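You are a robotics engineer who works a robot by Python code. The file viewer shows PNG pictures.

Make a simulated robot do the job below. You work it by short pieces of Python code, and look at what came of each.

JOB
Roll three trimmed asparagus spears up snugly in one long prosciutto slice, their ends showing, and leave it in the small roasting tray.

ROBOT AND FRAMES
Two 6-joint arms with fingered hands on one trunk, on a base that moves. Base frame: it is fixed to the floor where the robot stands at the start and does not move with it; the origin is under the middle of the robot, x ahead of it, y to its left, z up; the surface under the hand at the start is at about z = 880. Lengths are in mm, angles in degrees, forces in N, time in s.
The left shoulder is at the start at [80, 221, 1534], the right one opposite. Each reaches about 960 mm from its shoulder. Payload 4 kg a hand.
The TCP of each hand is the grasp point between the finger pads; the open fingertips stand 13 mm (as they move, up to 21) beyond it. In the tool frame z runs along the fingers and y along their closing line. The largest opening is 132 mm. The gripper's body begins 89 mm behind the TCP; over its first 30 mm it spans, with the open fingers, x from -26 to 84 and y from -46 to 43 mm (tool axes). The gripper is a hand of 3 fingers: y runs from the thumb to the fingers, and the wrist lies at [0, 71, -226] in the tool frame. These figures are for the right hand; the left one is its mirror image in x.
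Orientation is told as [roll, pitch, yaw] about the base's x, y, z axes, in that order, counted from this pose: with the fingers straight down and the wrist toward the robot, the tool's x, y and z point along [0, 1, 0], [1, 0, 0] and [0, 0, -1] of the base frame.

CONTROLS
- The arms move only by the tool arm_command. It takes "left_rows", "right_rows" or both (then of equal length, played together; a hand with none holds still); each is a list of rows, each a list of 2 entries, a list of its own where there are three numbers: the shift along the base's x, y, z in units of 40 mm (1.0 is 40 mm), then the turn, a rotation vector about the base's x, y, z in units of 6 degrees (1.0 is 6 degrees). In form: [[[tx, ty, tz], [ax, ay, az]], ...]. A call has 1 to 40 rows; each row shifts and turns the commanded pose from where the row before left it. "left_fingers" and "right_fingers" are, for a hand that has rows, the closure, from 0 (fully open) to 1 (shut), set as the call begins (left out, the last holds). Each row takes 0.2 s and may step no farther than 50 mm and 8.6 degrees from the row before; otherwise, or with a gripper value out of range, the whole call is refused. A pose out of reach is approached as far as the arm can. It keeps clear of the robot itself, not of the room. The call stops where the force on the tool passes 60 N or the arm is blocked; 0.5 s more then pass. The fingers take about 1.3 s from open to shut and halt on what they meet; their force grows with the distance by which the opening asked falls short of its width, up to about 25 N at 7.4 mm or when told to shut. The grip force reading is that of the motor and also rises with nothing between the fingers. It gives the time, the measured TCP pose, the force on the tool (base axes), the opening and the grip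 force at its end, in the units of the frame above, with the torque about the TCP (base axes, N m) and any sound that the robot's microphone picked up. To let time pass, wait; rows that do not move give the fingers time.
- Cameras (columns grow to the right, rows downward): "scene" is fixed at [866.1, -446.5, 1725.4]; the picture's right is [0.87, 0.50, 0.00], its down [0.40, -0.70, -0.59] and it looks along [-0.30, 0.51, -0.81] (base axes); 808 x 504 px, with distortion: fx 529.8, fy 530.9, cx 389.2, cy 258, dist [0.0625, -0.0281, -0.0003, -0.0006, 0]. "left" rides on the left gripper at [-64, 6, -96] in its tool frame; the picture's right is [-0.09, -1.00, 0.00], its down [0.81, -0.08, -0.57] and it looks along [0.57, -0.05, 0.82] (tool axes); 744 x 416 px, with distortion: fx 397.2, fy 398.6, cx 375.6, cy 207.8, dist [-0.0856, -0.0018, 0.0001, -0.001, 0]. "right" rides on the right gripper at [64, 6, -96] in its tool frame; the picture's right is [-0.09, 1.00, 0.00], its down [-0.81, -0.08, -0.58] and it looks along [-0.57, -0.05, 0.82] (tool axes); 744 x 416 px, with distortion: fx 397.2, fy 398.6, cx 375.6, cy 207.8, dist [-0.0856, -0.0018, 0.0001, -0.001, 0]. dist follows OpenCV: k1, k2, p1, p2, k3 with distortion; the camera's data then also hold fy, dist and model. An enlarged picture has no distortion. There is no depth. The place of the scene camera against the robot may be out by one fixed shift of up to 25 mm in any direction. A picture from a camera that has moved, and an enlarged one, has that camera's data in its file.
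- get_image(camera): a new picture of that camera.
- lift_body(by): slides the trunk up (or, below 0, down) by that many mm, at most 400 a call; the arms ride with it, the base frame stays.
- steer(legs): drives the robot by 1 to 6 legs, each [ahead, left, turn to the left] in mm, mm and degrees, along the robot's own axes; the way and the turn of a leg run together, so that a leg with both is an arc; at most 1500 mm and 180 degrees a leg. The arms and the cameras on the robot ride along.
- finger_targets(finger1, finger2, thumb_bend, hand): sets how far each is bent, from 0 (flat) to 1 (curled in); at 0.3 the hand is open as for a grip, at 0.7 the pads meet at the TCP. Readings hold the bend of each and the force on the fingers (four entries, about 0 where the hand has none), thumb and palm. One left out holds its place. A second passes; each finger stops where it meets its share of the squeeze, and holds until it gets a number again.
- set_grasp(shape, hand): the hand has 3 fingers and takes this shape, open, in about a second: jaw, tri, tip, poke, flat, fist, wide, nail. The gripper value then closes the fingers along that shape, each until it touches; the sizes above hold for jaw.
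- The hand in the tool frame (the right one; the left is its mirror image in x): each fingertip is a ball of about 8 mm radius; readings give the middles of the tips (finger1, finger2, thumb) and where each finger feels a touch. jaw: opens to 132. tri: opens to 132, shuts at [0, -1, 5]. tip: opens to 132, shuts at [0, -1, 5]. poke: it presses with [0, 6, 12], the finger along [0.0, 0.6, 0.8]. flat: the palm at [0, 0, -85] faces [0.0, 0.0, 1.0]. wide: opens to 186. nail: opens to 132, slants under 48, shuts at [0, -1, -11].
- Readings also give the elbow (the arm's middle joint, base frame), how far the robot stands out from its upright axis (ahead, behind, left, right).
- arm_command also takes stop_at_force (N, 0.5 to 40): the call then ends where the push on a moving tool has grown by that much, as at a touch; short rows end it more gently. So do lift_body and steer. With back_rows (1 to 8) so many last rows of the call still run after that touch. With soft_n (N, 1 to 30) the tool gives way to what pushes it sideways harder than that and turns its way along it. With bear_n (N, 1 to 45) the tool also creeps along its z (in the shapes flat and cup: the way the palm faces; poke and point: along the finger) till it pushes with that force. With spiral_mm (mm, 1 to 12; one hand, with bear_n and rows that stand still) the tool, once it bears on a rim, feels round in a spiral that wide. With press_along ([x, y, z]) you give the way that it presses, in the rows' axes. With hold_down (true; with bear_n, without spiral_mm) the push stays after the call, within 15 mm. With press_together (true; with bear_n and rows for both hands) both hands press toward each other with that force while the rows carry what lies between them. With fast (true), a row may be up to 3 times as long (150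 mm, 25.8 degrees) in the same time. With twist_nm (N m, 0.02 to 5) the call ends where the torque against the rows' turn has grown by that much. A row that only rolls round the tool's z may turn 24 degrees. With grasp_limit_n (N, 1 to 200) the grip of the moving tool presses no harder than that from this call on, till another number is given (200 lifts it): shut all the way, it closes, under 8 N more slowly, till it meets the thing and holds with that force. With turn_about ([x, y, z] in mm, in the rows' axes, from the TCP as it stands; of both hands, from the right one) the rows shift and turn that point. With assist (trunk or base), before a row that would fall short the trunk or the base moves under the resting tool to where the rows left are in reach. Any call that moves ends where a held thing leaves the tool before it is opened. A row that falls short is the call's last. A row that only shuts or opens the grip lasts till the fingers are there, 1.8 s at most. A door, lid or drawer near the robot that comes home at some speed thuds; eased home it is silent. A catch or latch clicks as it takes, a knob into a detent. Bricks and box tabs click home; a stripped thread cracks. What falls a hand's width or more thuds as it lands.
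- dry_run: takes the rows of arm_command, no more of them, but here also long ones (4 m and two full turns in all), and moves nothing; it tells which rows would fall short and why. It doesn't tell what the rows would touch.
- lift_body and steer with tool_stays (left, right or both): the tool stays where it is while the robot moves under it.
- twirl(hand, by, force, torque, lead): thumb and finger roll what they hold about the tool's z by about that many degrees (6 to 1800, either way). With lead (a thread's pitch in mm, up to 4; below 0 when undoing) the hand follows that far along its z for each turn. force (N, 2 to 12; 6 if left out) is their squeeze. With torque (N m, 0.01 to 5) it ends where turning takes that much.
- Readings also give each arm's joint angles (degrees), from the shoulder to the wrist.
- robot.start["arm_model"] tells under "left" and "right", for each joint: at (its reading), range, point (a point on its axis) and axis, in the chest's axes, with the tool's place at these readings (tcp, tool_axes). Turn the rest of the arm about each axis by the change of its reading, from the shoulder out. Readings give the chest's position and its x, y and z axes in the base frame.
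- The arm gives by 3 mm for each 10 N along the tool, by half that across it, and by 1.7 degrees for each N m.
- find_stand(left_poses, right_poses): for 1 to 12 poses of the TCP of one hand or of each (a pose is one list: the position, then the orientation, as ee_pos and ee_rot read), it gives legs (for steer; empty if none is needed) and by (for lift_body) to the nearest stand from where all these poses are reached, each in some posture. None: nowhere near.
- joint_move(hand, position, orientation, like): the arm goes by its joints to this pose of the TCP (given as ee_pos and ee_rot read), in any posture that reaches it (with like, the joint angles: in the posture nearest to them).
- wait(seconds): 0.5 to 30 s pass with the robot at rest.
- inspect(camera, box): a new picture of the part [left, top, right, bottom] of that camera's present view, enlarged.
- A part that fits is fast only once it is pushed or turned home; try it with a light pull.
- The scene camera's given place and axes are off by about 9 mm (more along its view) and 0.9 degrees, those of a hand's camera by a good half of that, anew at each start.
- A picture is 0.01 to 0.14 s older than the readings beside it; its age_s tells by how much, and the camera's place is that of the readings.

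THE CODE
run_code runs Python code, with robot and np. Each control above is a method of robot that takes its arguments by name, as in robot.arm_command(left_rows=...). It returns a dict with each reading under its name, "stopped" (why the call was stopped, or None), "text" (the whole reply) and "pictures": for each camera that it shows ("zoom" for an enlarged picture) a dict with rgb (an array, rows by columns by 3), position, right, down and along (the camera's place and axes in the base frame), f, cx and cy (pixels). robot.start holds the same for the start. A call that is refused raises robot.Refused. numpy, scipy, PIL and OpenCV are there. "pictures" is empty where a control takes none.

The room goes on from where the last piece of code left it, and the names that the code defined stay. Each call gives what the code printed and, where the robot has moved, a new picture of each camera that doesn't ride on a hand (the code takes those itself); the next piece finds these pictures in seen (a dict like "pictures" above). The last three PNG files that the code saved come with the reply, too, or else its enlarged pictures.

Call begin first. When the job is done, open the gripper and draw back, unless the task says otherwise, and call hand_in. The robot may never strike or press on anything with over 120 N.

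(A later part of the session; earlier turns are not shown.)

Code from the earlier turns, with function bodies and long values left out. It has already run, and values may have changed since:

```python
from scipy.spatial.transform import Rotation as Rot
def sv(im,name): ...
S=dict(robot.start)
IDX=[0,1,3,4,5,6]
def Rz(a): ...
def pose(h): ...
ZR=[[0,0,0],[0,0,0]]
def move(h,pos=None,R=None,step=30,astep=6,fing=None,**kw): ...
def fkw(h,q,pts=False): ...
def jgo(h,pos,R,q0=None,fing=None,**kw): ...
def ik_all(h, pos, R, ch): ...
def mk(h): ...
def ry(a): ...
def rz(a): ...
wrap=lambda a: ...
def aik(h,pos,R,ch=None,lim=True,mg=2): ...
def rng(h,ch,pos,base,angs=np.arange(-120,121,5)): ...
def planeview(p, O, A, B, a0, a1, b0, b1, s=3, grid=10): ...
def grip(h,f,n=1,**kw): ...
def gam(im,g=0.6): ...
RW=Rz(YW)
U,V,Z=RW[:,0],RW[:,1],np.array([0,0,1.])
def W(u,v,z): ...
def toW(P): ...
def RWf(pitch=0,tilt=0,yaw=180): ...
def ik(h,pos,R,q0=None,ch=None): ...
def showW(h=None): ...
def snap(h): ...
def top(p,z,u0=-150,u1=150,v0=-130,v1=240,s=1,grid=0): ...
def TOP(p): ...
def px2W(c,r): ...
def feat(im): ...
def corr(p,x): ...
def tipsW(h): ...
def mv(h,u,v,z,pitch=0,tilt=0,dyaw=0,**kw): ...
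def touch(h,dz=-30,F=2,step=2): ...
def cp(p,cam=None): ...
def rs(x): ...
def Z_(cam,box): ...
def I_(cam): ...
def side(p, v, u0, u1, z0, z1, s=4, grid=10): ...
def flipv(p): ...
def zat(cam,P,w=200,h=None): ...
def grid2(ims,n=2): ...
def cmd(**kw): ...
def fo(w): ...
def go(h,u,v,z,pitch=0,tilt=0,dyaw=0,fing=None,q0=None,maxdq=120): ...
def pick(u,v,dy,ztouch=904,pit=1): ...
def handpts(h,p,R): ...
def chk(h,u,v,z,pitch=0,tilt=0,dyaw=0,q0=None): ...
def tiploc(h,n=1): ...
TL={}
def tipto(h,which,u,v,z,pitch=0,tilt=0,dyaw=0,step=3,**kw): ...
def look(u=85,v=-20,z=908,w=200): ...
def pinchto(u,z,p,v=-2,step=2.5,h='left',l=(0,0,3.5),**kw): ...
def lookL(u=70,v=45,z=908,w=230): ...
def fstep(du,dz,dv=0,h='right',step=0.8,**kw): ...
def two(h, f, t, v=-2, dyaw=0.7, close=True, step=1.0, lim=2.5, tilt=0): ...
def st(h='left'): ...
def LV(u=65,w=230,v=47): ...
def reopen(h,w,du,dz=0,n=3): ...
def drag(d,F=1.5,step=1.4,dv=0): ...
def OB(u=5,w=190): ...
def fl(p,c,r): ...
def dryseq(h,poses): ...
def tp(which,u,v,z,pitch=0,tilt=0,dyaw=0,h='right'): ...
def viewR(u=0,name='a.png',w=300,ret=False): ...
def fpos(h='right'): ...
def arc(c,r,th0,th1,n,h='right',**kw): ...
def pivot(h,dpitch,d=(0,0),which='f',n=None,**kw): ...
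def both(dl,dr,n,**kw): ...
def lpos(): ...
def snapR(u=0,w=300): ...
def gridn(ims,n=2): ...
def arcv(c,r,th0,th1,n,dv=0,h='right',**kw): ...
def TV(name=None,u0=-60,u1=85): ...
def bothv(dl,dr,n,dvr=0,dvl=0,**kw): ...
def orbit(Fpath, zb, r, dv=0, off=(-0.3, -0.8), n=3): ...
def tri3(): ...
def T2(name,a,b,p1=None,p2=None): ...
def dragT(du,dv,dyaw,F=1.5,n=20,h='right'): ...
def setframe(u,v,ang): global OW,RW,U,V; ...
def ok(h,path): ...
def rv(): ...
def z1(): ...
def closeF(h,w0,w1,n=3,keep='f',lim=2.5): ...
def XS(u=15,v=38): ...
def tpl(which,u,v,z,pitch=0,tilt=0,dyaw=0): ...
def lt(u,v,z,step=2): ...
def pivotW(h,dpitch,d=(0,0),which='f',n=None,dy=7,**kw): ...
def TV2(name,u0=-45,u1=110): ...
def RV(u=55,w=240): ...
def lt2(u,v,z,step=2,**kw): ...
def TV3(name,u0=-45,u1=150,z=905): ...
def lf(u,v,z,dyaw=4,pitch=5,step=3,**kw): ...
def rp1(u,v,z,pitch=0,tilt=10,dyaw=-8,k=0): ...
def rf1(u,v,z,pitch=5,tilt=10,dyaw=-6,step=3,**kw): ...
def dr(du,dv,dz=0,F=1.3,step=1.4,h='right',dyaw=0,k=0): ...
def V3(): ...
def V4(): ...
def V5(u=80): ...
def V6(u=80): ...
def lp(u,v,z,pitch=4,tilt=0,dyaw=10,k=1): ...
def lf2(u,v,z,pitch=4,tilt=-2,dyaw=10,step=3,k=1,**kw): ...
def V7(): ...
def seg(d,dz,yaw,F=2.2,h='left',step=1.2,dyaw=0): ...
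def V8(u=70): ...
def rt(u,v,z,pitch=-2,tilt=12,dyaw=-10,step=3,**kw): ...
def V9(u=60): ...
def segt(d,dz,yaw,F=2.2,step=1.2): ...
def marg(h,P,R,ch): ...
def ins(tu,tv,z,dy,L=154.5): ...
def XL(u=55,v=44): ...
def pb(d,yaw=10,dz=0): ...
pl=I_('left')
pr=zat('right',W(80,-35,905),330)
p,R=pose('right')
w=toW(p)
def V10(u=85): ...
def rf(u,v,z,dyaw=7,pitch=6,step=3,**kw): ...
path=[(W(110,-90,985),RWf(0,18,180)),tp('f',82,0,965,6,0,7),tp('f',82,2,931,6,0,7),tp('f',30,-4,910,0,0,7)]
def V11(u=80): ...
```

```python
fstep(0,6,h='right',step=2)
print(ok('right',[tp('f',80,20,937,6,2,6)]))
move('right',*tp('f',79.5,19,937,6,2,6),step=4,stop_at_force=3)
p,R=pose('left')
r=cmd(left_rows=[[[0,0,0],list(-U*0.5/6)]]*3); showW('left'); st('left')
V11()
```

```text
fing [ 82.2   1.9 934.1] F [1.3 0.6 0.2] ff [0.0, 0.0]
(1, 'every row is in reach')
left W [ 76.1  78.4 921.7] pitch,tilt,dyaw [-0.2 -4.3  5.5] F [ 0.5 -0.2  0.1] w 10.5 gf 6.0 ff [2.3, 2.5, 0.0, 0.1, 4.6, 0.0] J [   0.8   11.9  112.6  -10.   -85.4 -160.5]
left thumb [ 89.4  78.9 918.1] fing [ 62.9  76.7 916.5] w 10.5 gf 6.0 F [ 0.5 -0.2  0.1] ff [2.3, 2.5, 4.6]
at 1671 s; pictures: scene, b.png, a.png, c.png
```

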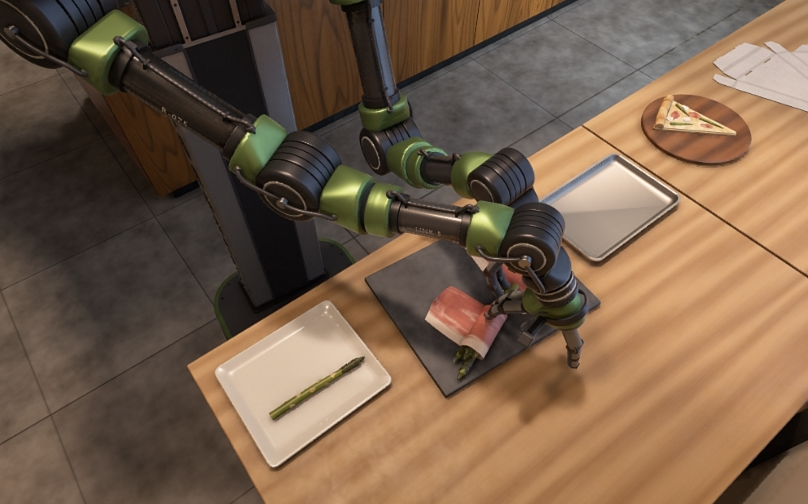

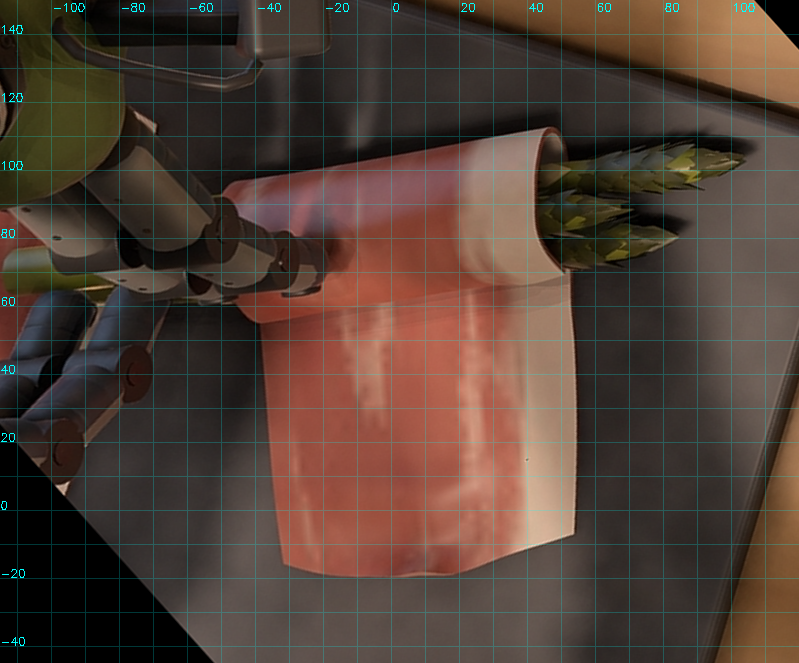

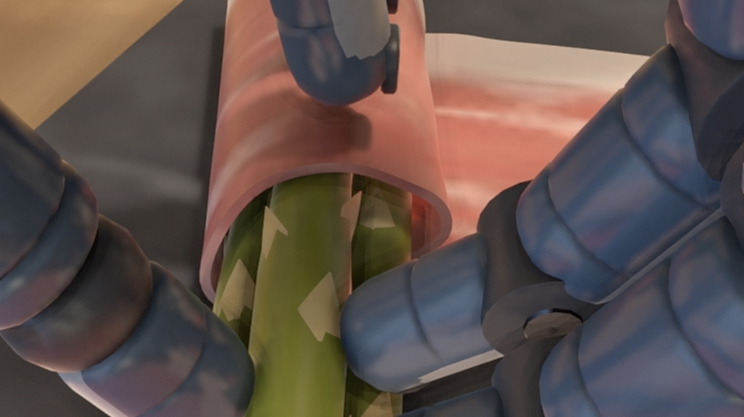

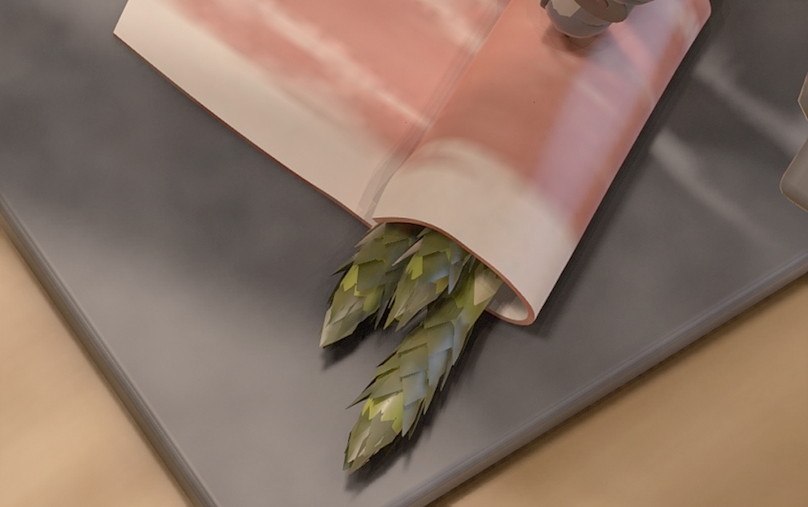

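```python
r=touch('right',-5.5,2.5,1.5)
r=cmd(right_rows=[ZR]*7,bear_n=1.6,press_along=[0,0,-1]); print(tipsW('right')[:2],np.array(S['right_ft_force'])@RW)
yaw=5.; nn=RW@Rz(yaw)@np.array([1.,0,0]); ax=RW@Rz(yaw)@np.array([0,1.,0])
def ball(th,psi0=10,d=13.6,rr=8.2,rho=16.3):
    t=np.radians(th); M=np.array([-rr*t,0]); F=M+d*np.array([np.cos(t+np.pi/3),np.sin(t+np.pi/3)]); ps=np.radians(psi0)+0.5*t
    return F+rho*np.array([-np.sin(ps),np.cos(ps)])
pL,RL=pose('left'); Mc=W(69.3,79,902.3)
def lpos_(th):
    Rr=Rot.from_rotvec(-ax*np.radians(th)).as_matrix(); return Mc-nn*8.2*np.radians(th)+Rr@(pL-Mc)
ths=np.linspace(0,30,13)
Lr=[[list((lpos_(b)-lpos_(a))/40),list(-ax*(b-a)/6)] for a,b in zip(ths[:-1],ths[1:])]
Rr_=[[list((nn*(ball(b)-ball(a))[0]+Z*(ball(b)-ball(a))[1])/40),[0,0,0]] for a,b in zip(ths[:-1],ths[1:])]
print(robot.dry_run(left_rows=Lr,right_rows=Rr_)['text'][:120])
r=cmd(left_rows=Lr,right_rows=Rr_,stop_at_force=5); st('left'); st('right'); V11(72)
```

```text
[[ 79.4   7.  929.3]
 [ 78.3  30.8 930.5]] [ 0.4 -0.8  1.8]
every row is in reach
left fingertips at the last pose, as now bent (base frame): [[774.0, 92.0, 910.0], [771.0, 68.0, 9
left thumb [ 74.6  77.7 927.2] fing [ 52.4  75.9 912.6] w 9.7 gf 6.2 F [-1.5 -0.5  2. ] ff [5.2, 2.6, 5.0]
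right thumb [211.5  34.4 916.7] fing [ 63.7  18.4 930.2] w 131.3 gf 0.1 F [-1.3 -0.5  0.3] ff [0.0, 0.1, 0.0]
at 1678 s; pictures: scene, b.png, a.png, c.png
```

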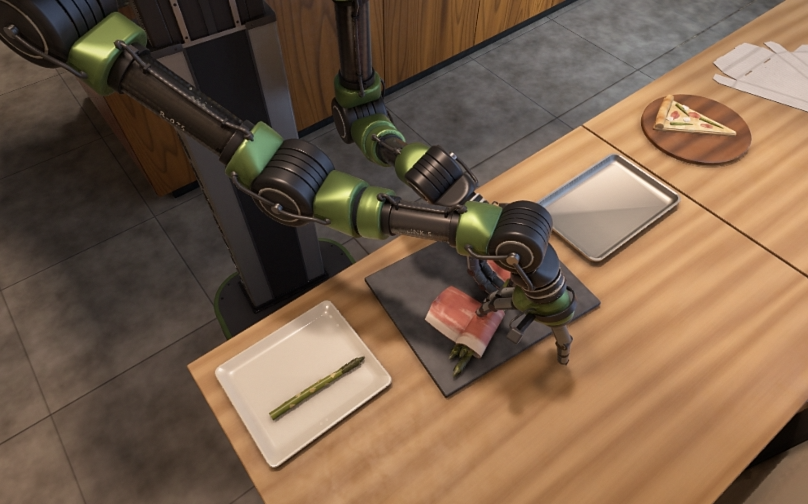

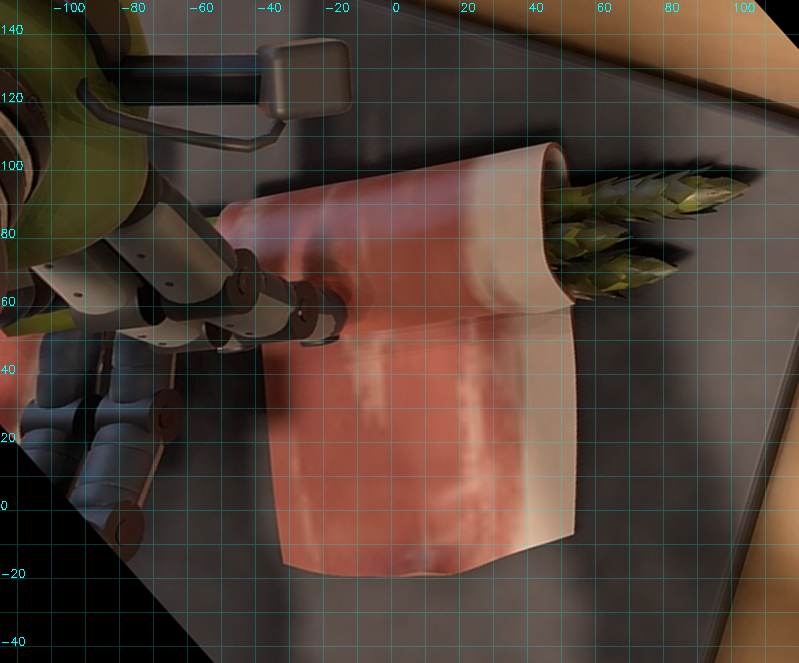

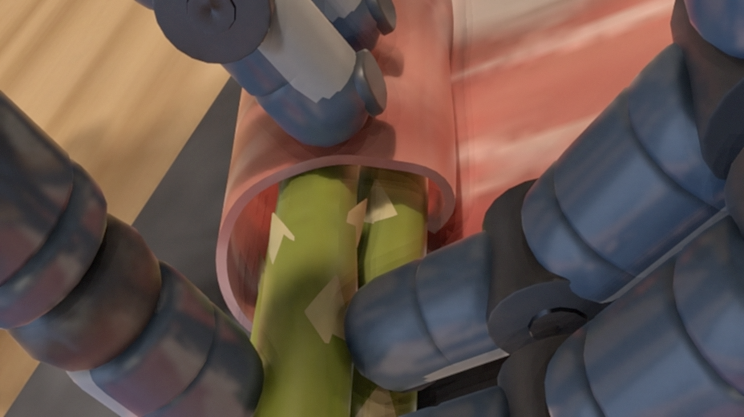

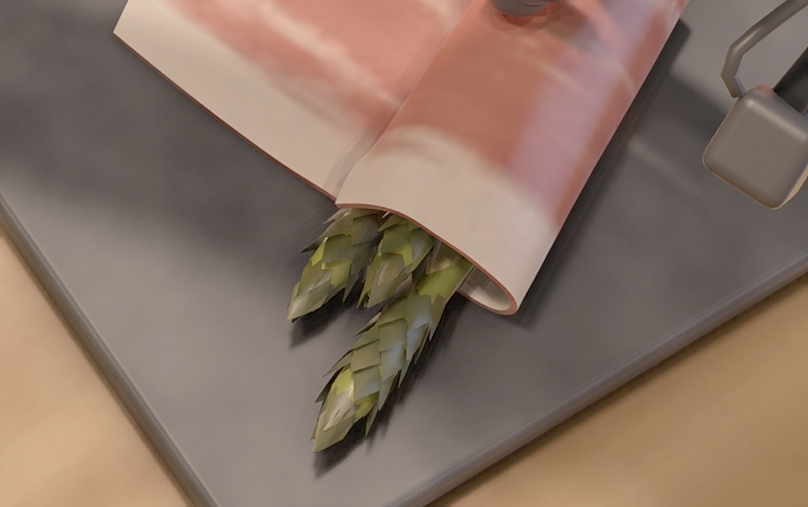

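```python
fstep(0,8,h='right',step=2); fstep(0,22,dv=-30,h='right',step=8)
move('right',W(110,-100,985),RWf(0,18,180),step=15)
mv('right',55,-140,938,-6,38,-8,step=12)
pL,RL=pose('left'); t=tipsW('left'); Fc=W(*(((t[0]+t[1])/2+t[2])/2)); print(toW(Fc))
r=cmd(left_rows=[[list((nn*3)/8/40),list(ax*30/8/6)]]*8,turn_about=list(Fc-pL),stop_at_force=4); showW('left'); st('left')
V10(75)
```

```text
fing [ 63.5  17.4 937.5] F [ 0.3 -1.3 -0.2] ff [0.0, 0.0]
fing [ 63.3 -12.2 959.2] F [ 0.5 -1.1 -0.3] ff [0.0, 0.0]
[ 63.2  76.8 918.6]
left W [ 66.9  77.4 923.4] pitch,tilt,dyaw [-0.4 -4.4  5.7] F [-0.2  0.5 -0.8] w 10.5 gf 6.2 ff [2.3, 3.2, 0.1, 0.0, 4.8, 0.1] J [   0.6   10.9  114.3  -10.2  -86.  -160.3]
left thumb [ 79.9  78.7 919.2] fing [ 53.7  75.7 918.2] w 10.5 gf 6.2 F [-0.2  0.5 -0.8] ff [2.3, 3.2, 4.8]
at 1688 s; pictures: scene, b.png, c.png, a.png
```

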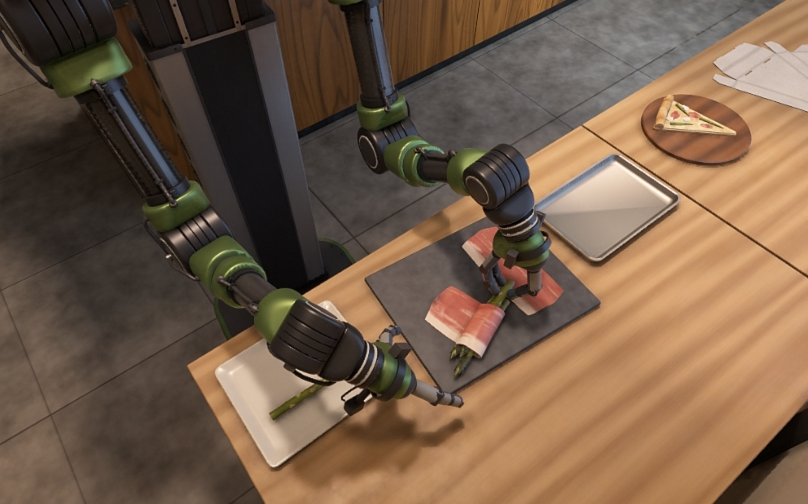

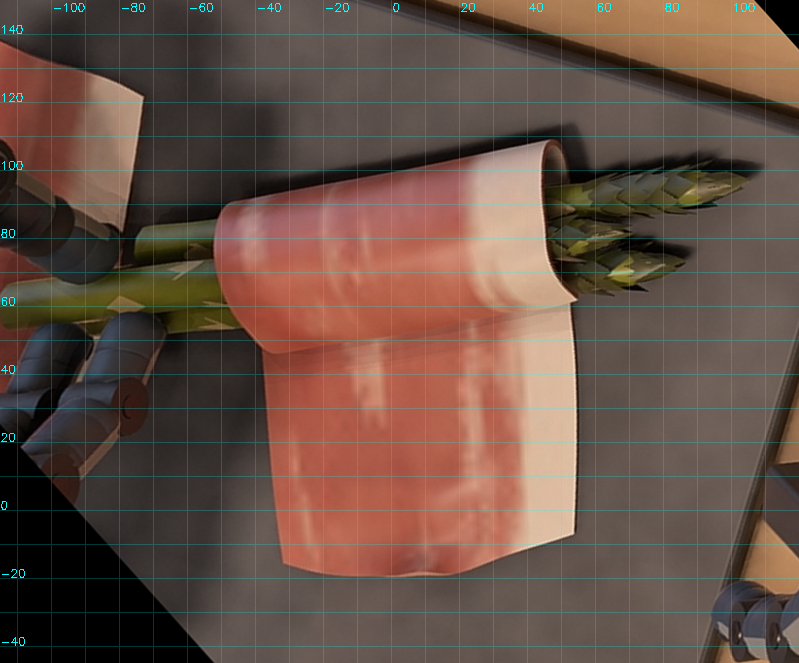

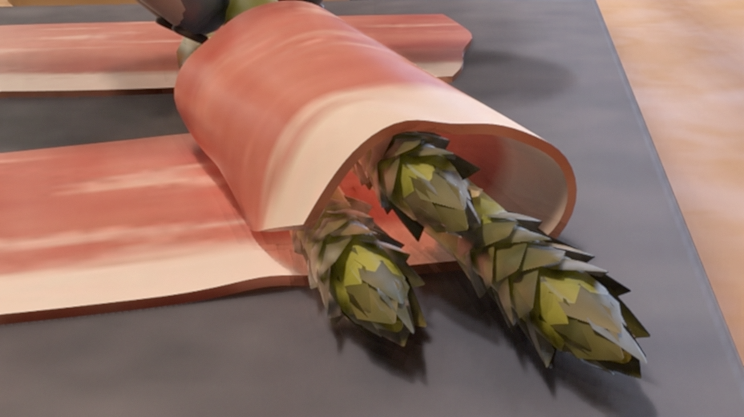

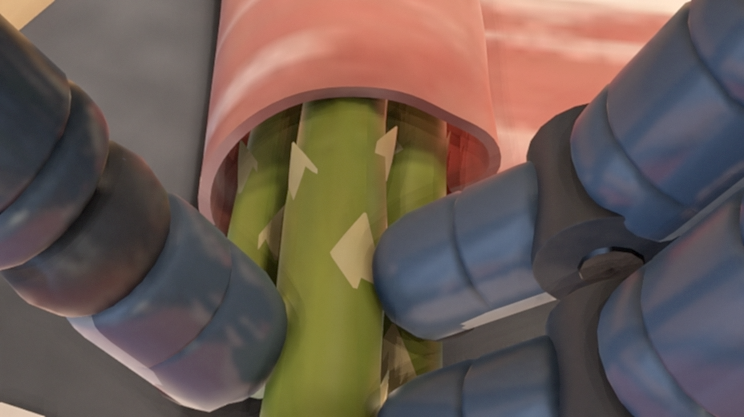

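```python
p,R=pose('left'); w=toW(p); zi=w[2]
def ins(tu,tv,z,dy,L=153.5,tilt=-4.4):
    a=np.radians(dy+0.3); return (W(tu-L*np.sin(a),tv+L*np.cos(a),z),RWf(0,tilt,180+dy))
tu0=w[0]+153.5*np.sin(np.radians(6)); print(tu0)
path=[ins(tu0-6.6,-12,zi,5.9),ins(tu0-10.5,25,zi+1,10),ins(tu0-14.5,62,zi+2,14)]
print(ok('left',path))
for P,R in path: r=move('left',P,R,step=4,astep=2,stop_at_force=3)
st('left'); showW('left')
TV3('b.png'); pl=I_('left'); sv(gam(pl['rgb'],0.8),'a.png'); p=zat('right',W(72,-30,906),330); sv(gam(flipv(p),0.8),'c.png')
```

```text
82.9670996641019
(4, 'every row is in reach')
left thumb [ 42.2 217.3 920.2] fing [ 16.8 210.5 919.6] w 11.2 gf 5.8 F [-0.1 -0.5  0.3] ff [2.7, 2.3, 4.2]
left W [ 29.7 214.2 924.6] pitch,tilt,dyaw [-0.3 -4.5 14.1] F [-0.1 -0.5  0.3] w 11.2 gf 5.8 ff [2.7, 2.3, 0.0, 0.1, 4.2, 0.1] J [  18.6    4.4  123.2   -3.8  -88.3 -168.3]
at 1696 s; pictures: scene, b.png, a.png, c.png
```

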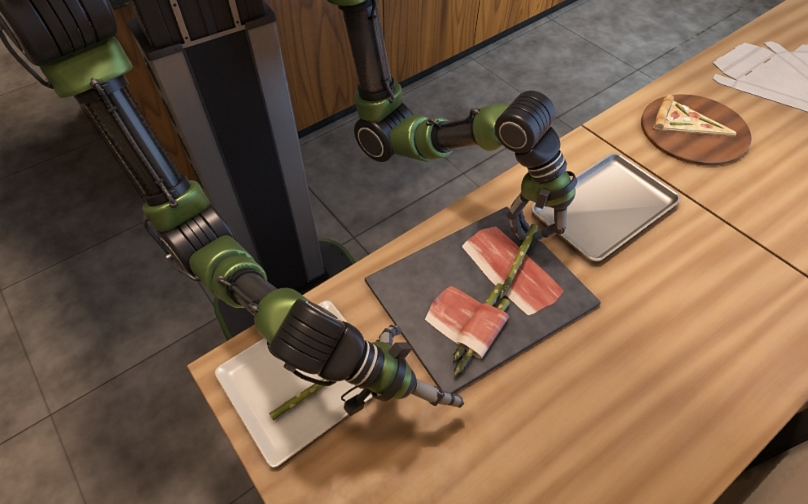

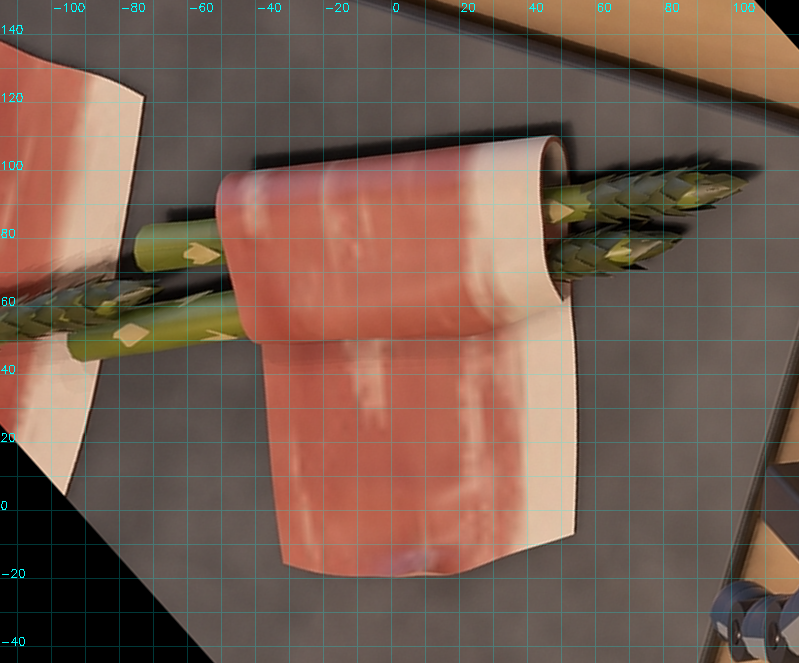

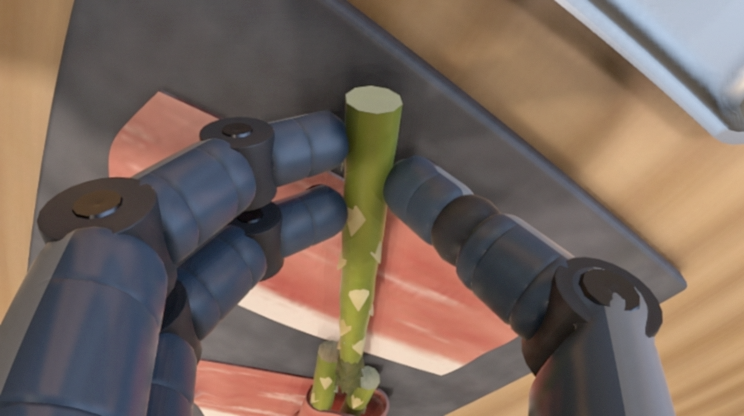

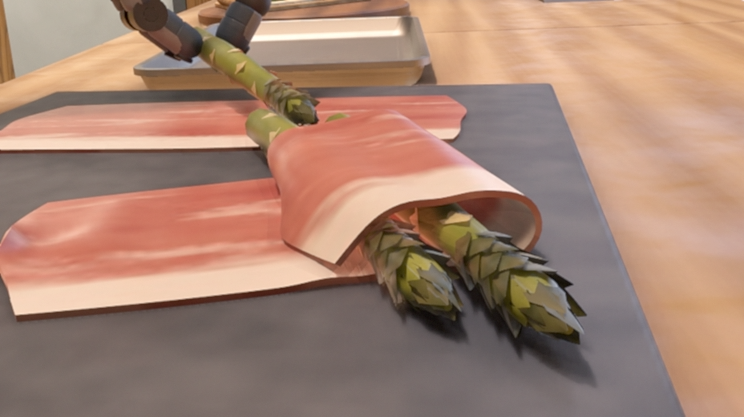

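```python
path=[ins(66,60,zi+30,14),ins(10,-20,zi+30,8),ins(-44,-75,zi+25,2),ins(-44,-75,zi,2)]
print(ok('left',path))
for P,R in path: r=move('left',P,R,step=12,astep=3,stop_at_force=3)
showW('left'); st('left')
pr=zat('right',W(-45,-20,905),500); sv(gam(flipv(pr),0.8),'a.png'); pl=I_('left'); sv(gam(pl['rgb'],0.8),'b.png')
ps=Z_('scene',[370,230,540,390]); sv(top(ps,905,-110,120,-120,125,s=3,grid=10),'c.png')
```

```text
(6, 'every row is in reach')
left W [-49.8  78.3 923.7] pitch,tilt,dyaw [-0.2 -4.6  1.9] F [ 1.2  0.3 -0.2] w 11.2 gf 5.9 ff [2.4, 2.0, 0.1, 0.0, 3.9, 0.1] J [  -4.2   -4.9  133.2  -10.6  -89.1 -159.9]
left thumb [-36.8  78.7 919.5] fing [-62.7  78.  919.3] w 11.2 gf 5.9 F [ 1.2  0.3 -0.2] ff [2.4, 2.0, 3.9]
at 1707 s; pictures: scene, a.png, b.png, c.png
```

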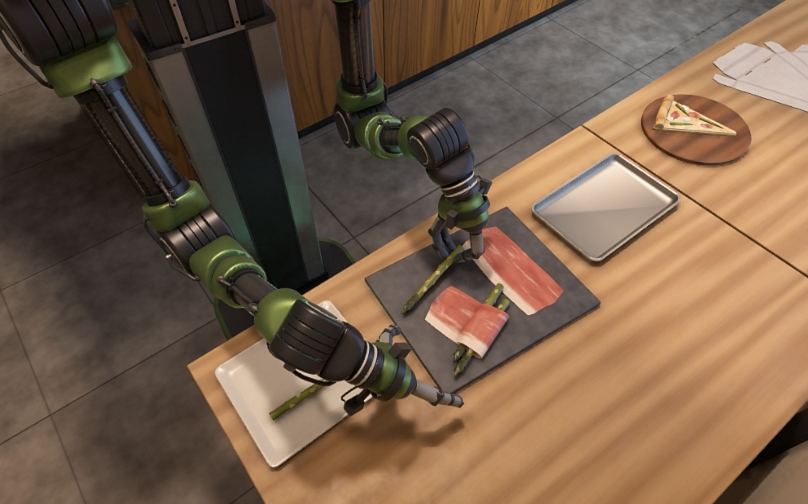

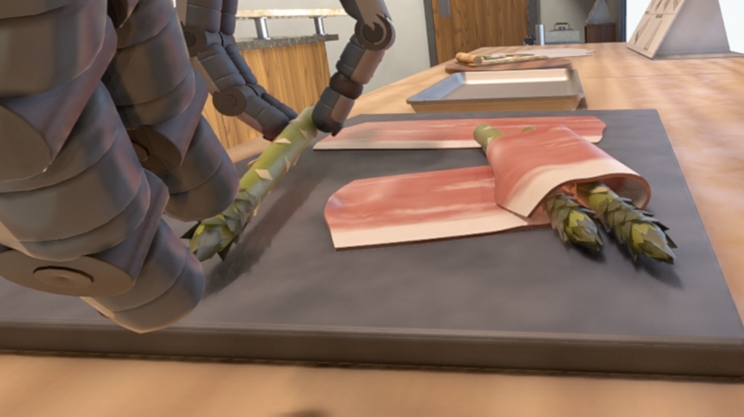

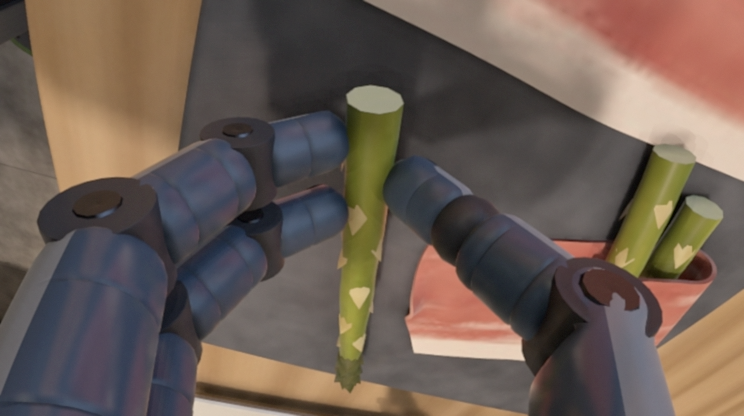

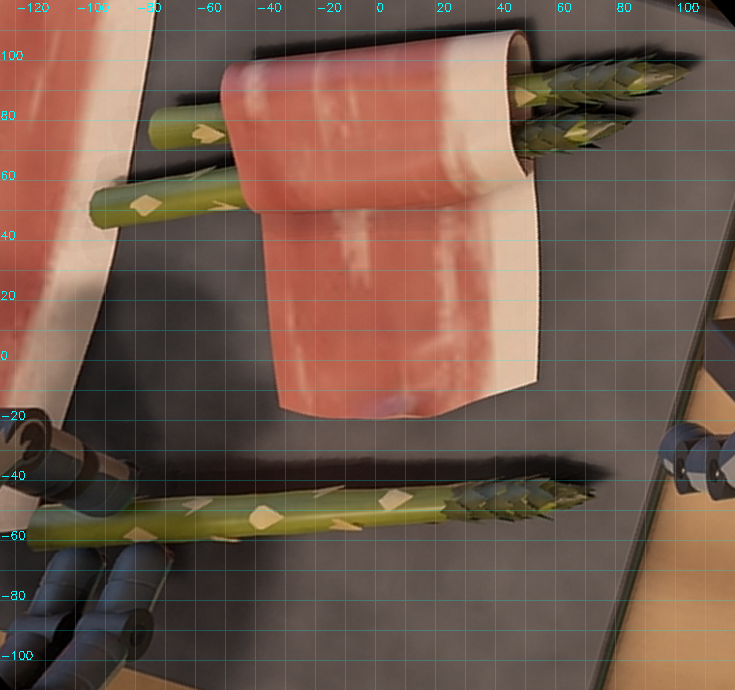

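```python
r=touch('left',-15,3,1.5); st('left'); print(tipsW('left'))
r=cmd(left_rows=[ZR]*4,left_fingers=fo(30)); 
fstep(0,35,h='left',step=5)
mv('left',20,140,965,0,-28,12,step=15,fing=0); mv('left',40,160,930,0,-42,10,step=10)
def TV4(name):
    ps=Z_('scene',[370,230,550,400]); sv(top(ps,905,-80,130,-120,125,s=3.2,grid=10),name)
sv(XS(70,44),'a.png'); TV4('b.png'); p=zat('right',W(72,-48,903),250); sv(gam(flipv(p),0.8),'c.png')
```

```text
left thumb [-37.5  79.4 906. ] fing [-63.3  78.7 905.8] w 11.2 gf 6.1 F [0.3 0.2 0.4] ff [2.2, 2.4, 4.1]
[[-63.8  90.7 905.1]
 [-62.9  66.7 906.6]
 [-37.5  79.4 906. ]]
fing [-71.7  76.2 939.4] F [-0.4 -0.4  0.4] ff [0.0, 0.0]
at 1717 s; pictures: scene, a.png, b.png, c.png
```

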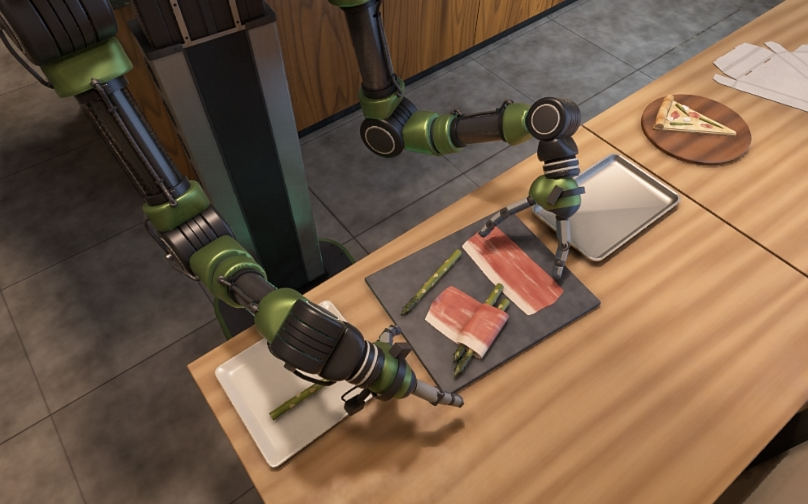

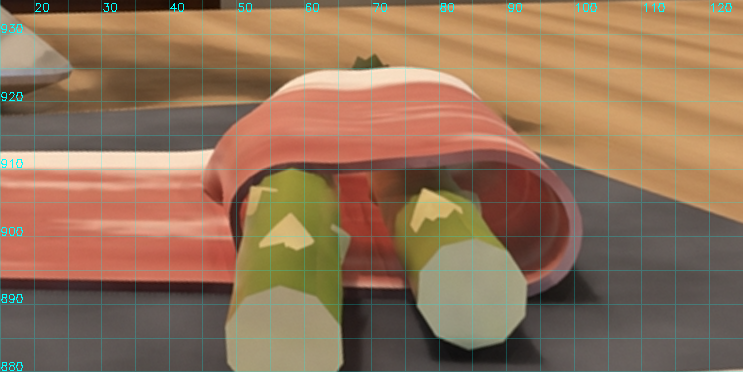

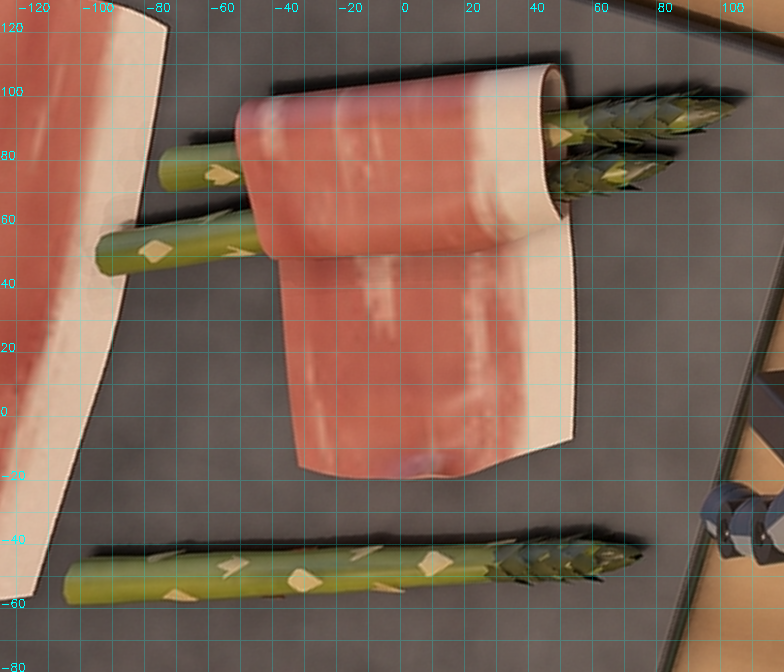

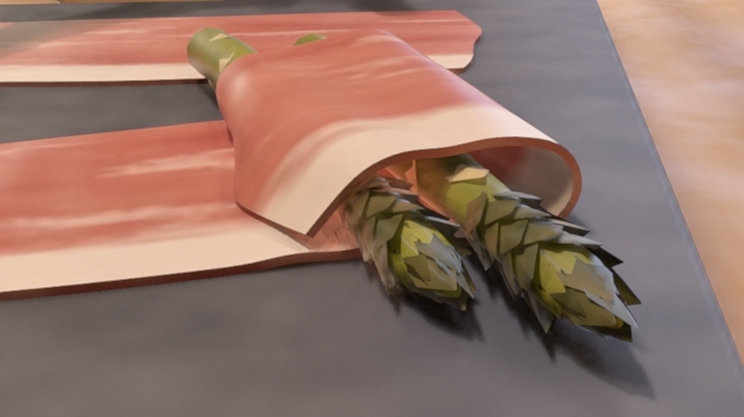

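```python
TL['right']=tiploc('right')
def rt2(u,v,z,step=3,**kw): return move('right',*tp('t',u,v,z,4,14,2),step=step,astep=5,**kw)
print(ok('right',[tp('t',98,-122,935,4,14,2),tp('t',98,-122,904.5,4,14,2),tp('t',95,-95,904.5,4,14,2)]))
P,R=tp('t',98,-122,904.5,4,14,2); print([toW(P+R@np.array(t)) for t in TL['right']])
rt2(98,-122,940,10); rt2(97.5,-120,904.8,3,stop_at_force=2.5); print(tipsW('right')[2])
ps=Z_('scene',[425,335,505,400]); sv(top(ps,901,55,125,-135,-45,s=8,grid=10),'a.png'); pr=zat('right',W(95,-100,902),300); sv(gam(flipv(pr),0.8),'b.png')
```

```text
(6, 'every row is in reach')
[array([ -51.4, -138.8,  909.5]), array([ -50.5, -115.3,  915.7]), array([  98. , -122. ,  904.5])]
[  97.2 -119.1  905.8]
at 1721 s; pictures: scene, a.png, b.png
```

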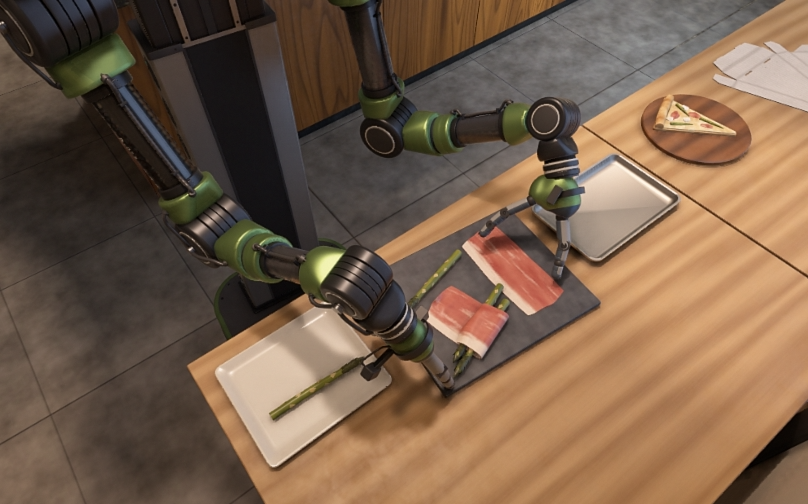

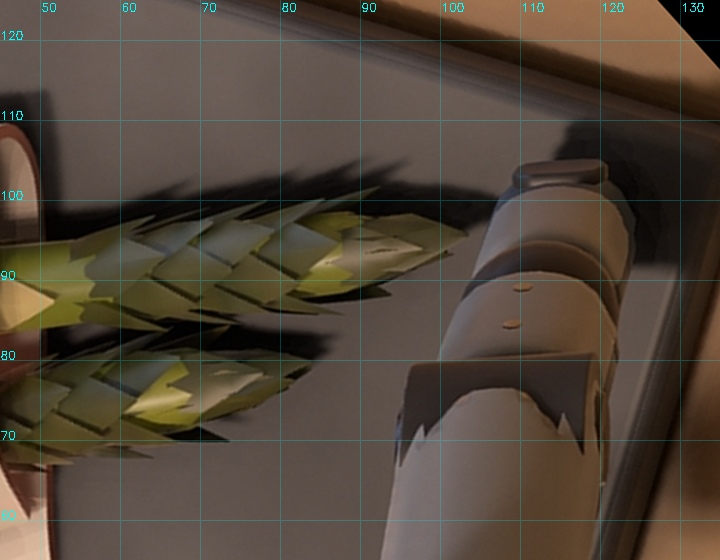

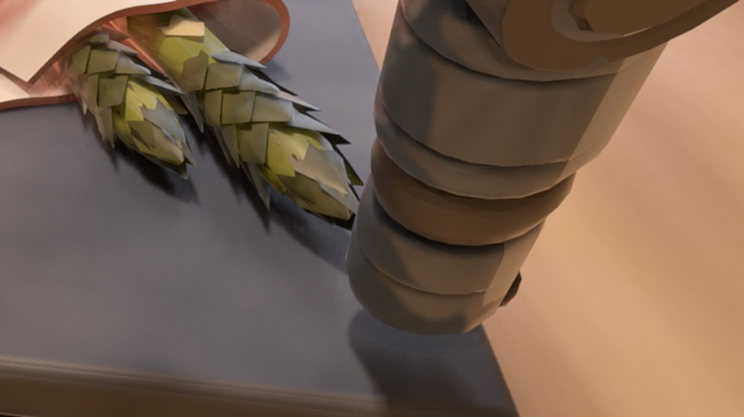

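```python
import inspect as _i
st('left');st('right')
sv(XS(75,44),'a.png'); TV3('b.png'); pr=I_('right'); sv(gam(flipv(pr),0.8),'c.png')
```

```text
left thumb [115.2 167.8 917.4] fing [-31.9 146.9 935.1] w 131.2 gf 0.1 F [-0.5 -0.  -0.6] ff [0.0, 0.0, 0.0]
right thumb [  97.2 -119.1  905.8] fing [ -51.7 -124.5  914.1] w 131.3 gf 0.0 F [-0.2  1.5 -0.2] ff [0.0, 0.1, 0.0]
at 1721 s; pictures: a.png, b.png, c.png
```

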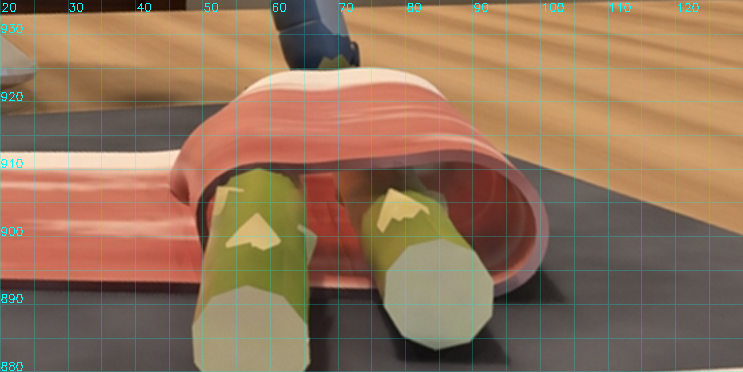

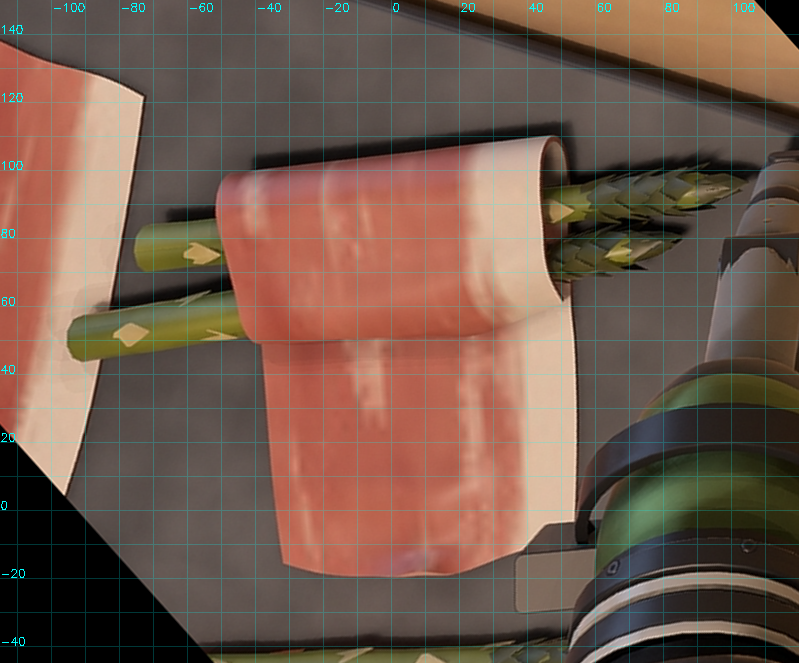

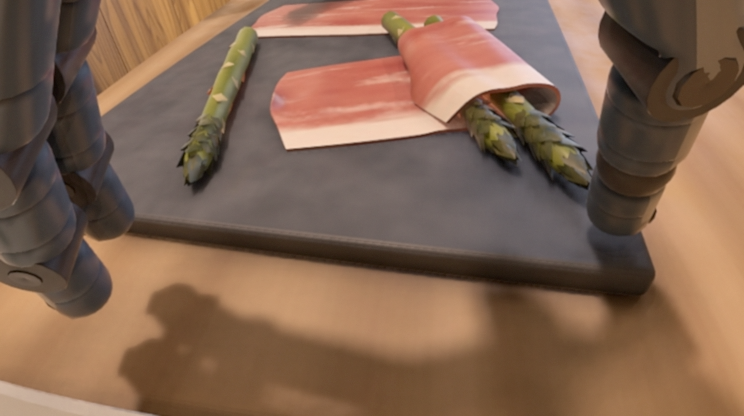

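```python
rt2(96.3,-108,904.3,step=1.5,stop_at_force=2.5); st('right')
TV3('b.png'); pr=zat('right',W(85,-85,903),330); sv(gam(flipv(pr),0.8),'c.png')
```

```text
right thumb [  95.5 -110.   904.9] fing [ -53.5 -115.1  912.4] w 131.3 gf 0.0 F [-0.9  0.   0.3] ff [0.0, 0.1, 0.1]
at 1724 s; pictures: scene, b.png, c.png
```

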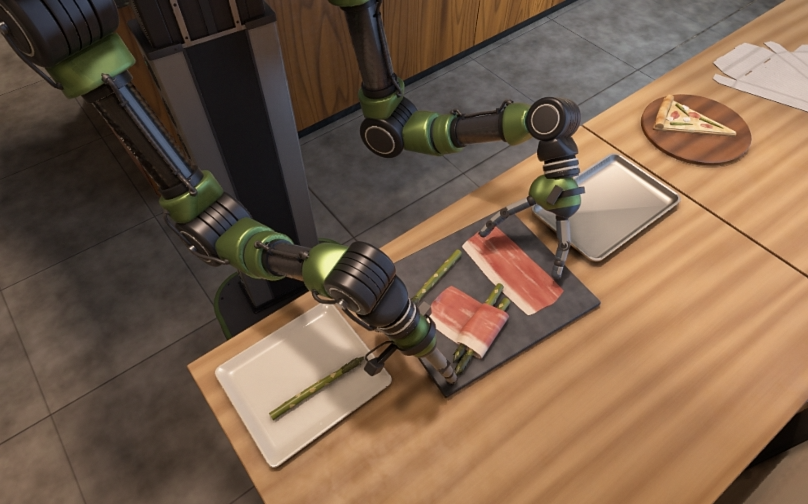

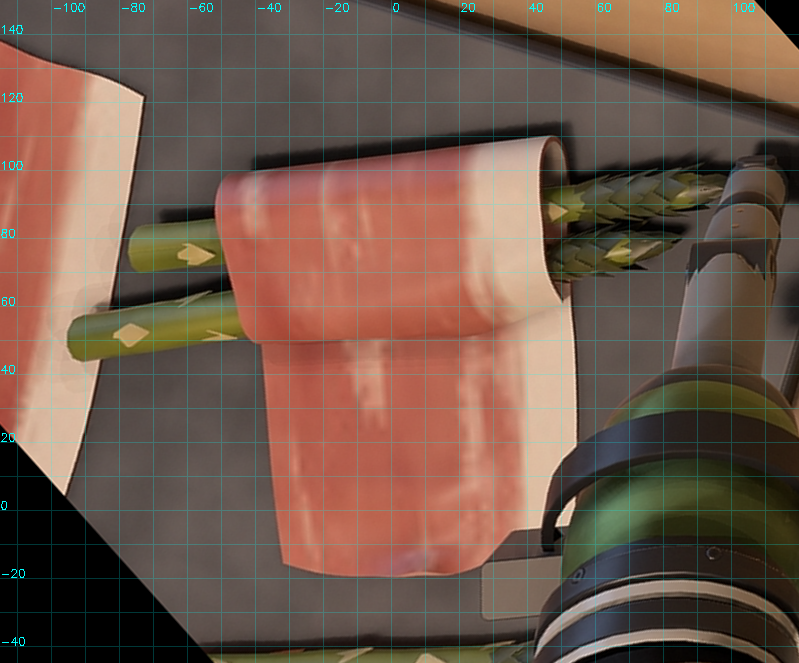

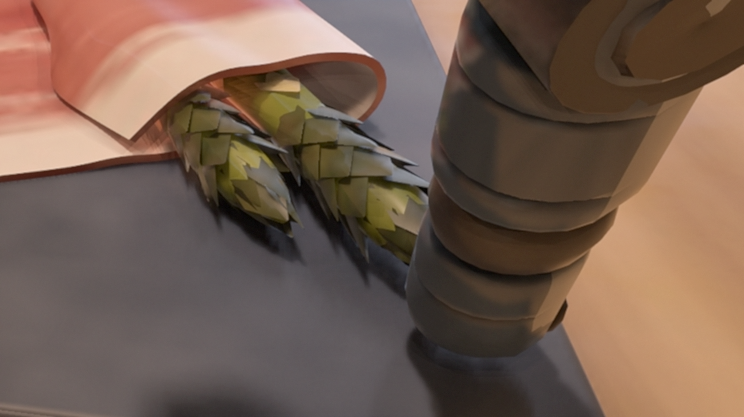

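```python
rt2(95.5,-101,904.0,step=1.2,stop_at_force=2.5); st('right')
TV3('b.png'); pr=zat('right',W(85,-75,903),330); sv(gam(flipv(pr),0.8),'c.png')
```

```text
right thumb [ 96.  -99.1 901.9] fing [ -52.9 -104.3  909.4] w 131.3 gf 0.1 F [ 0.  -1.   0.4] ff [0.0, 0.0, 0.3]
at 1726 s; pictures: scene, b.png, c.png
```

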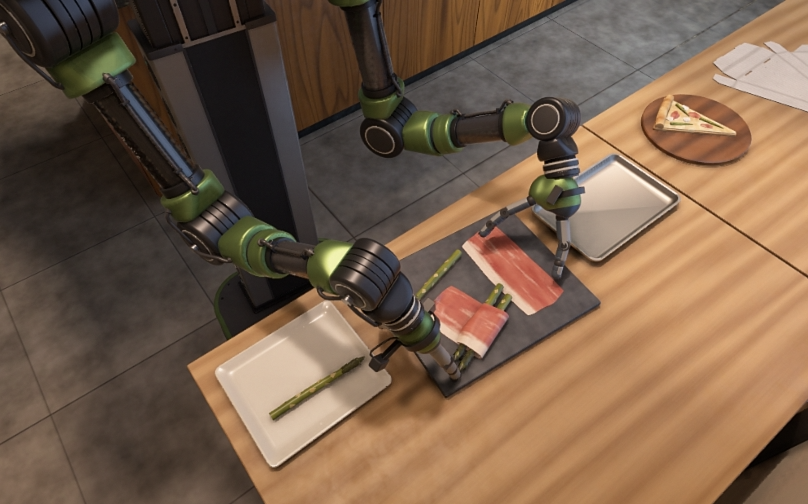

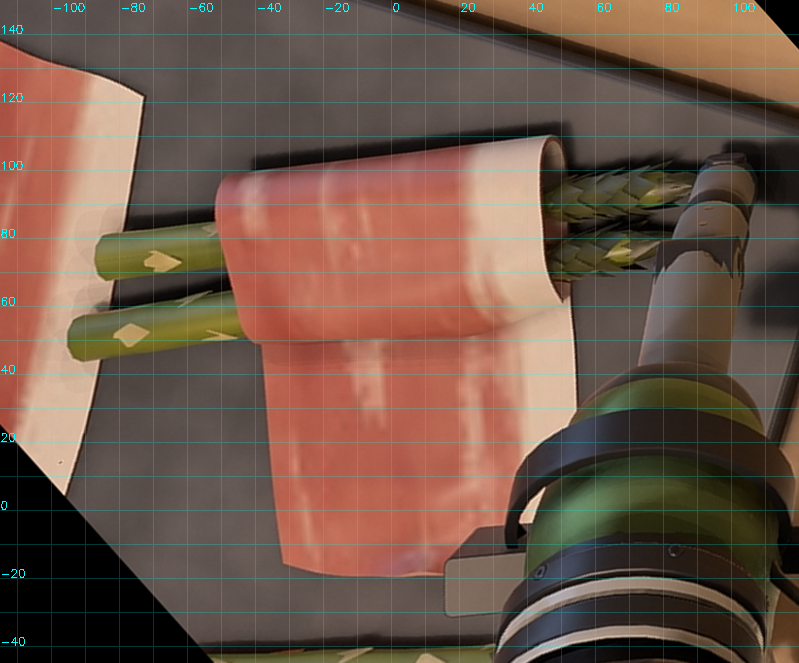

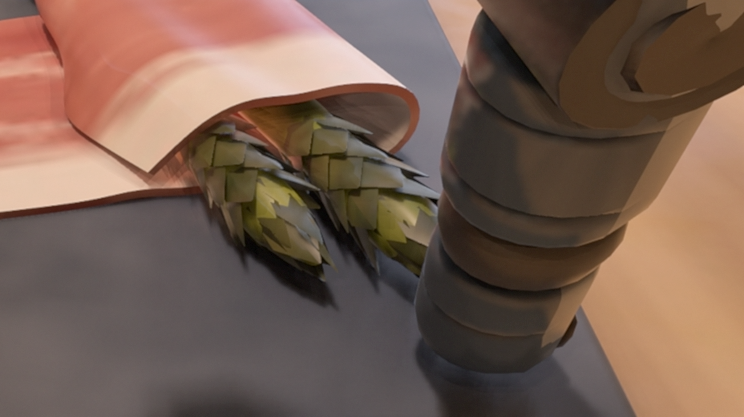

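```python
rt2(96.5,-108,908,step=3); rt2(96,-112,935,step=8)
mv('right',50,-140,938,-6,38,-8,step=15); st('right')
pr=zat('right',W(65,-30,903),260); sv(gam(flipv(pr),0.8),'c.png')
pl=zat('left',W(55,30,905),240); sv(gam(flipv(pl),0.8),'a.png')
```

```text
right thumb [ 126.2 -146.6  935.3] fing [ -22.1 -129.5  932.3] w 131.3 gf 0.1 F [-0.7 -0.   0.5] ff [0.0, 0.0, 0.0]
at 1730 s; pictures: scene, c.png, a.png
```

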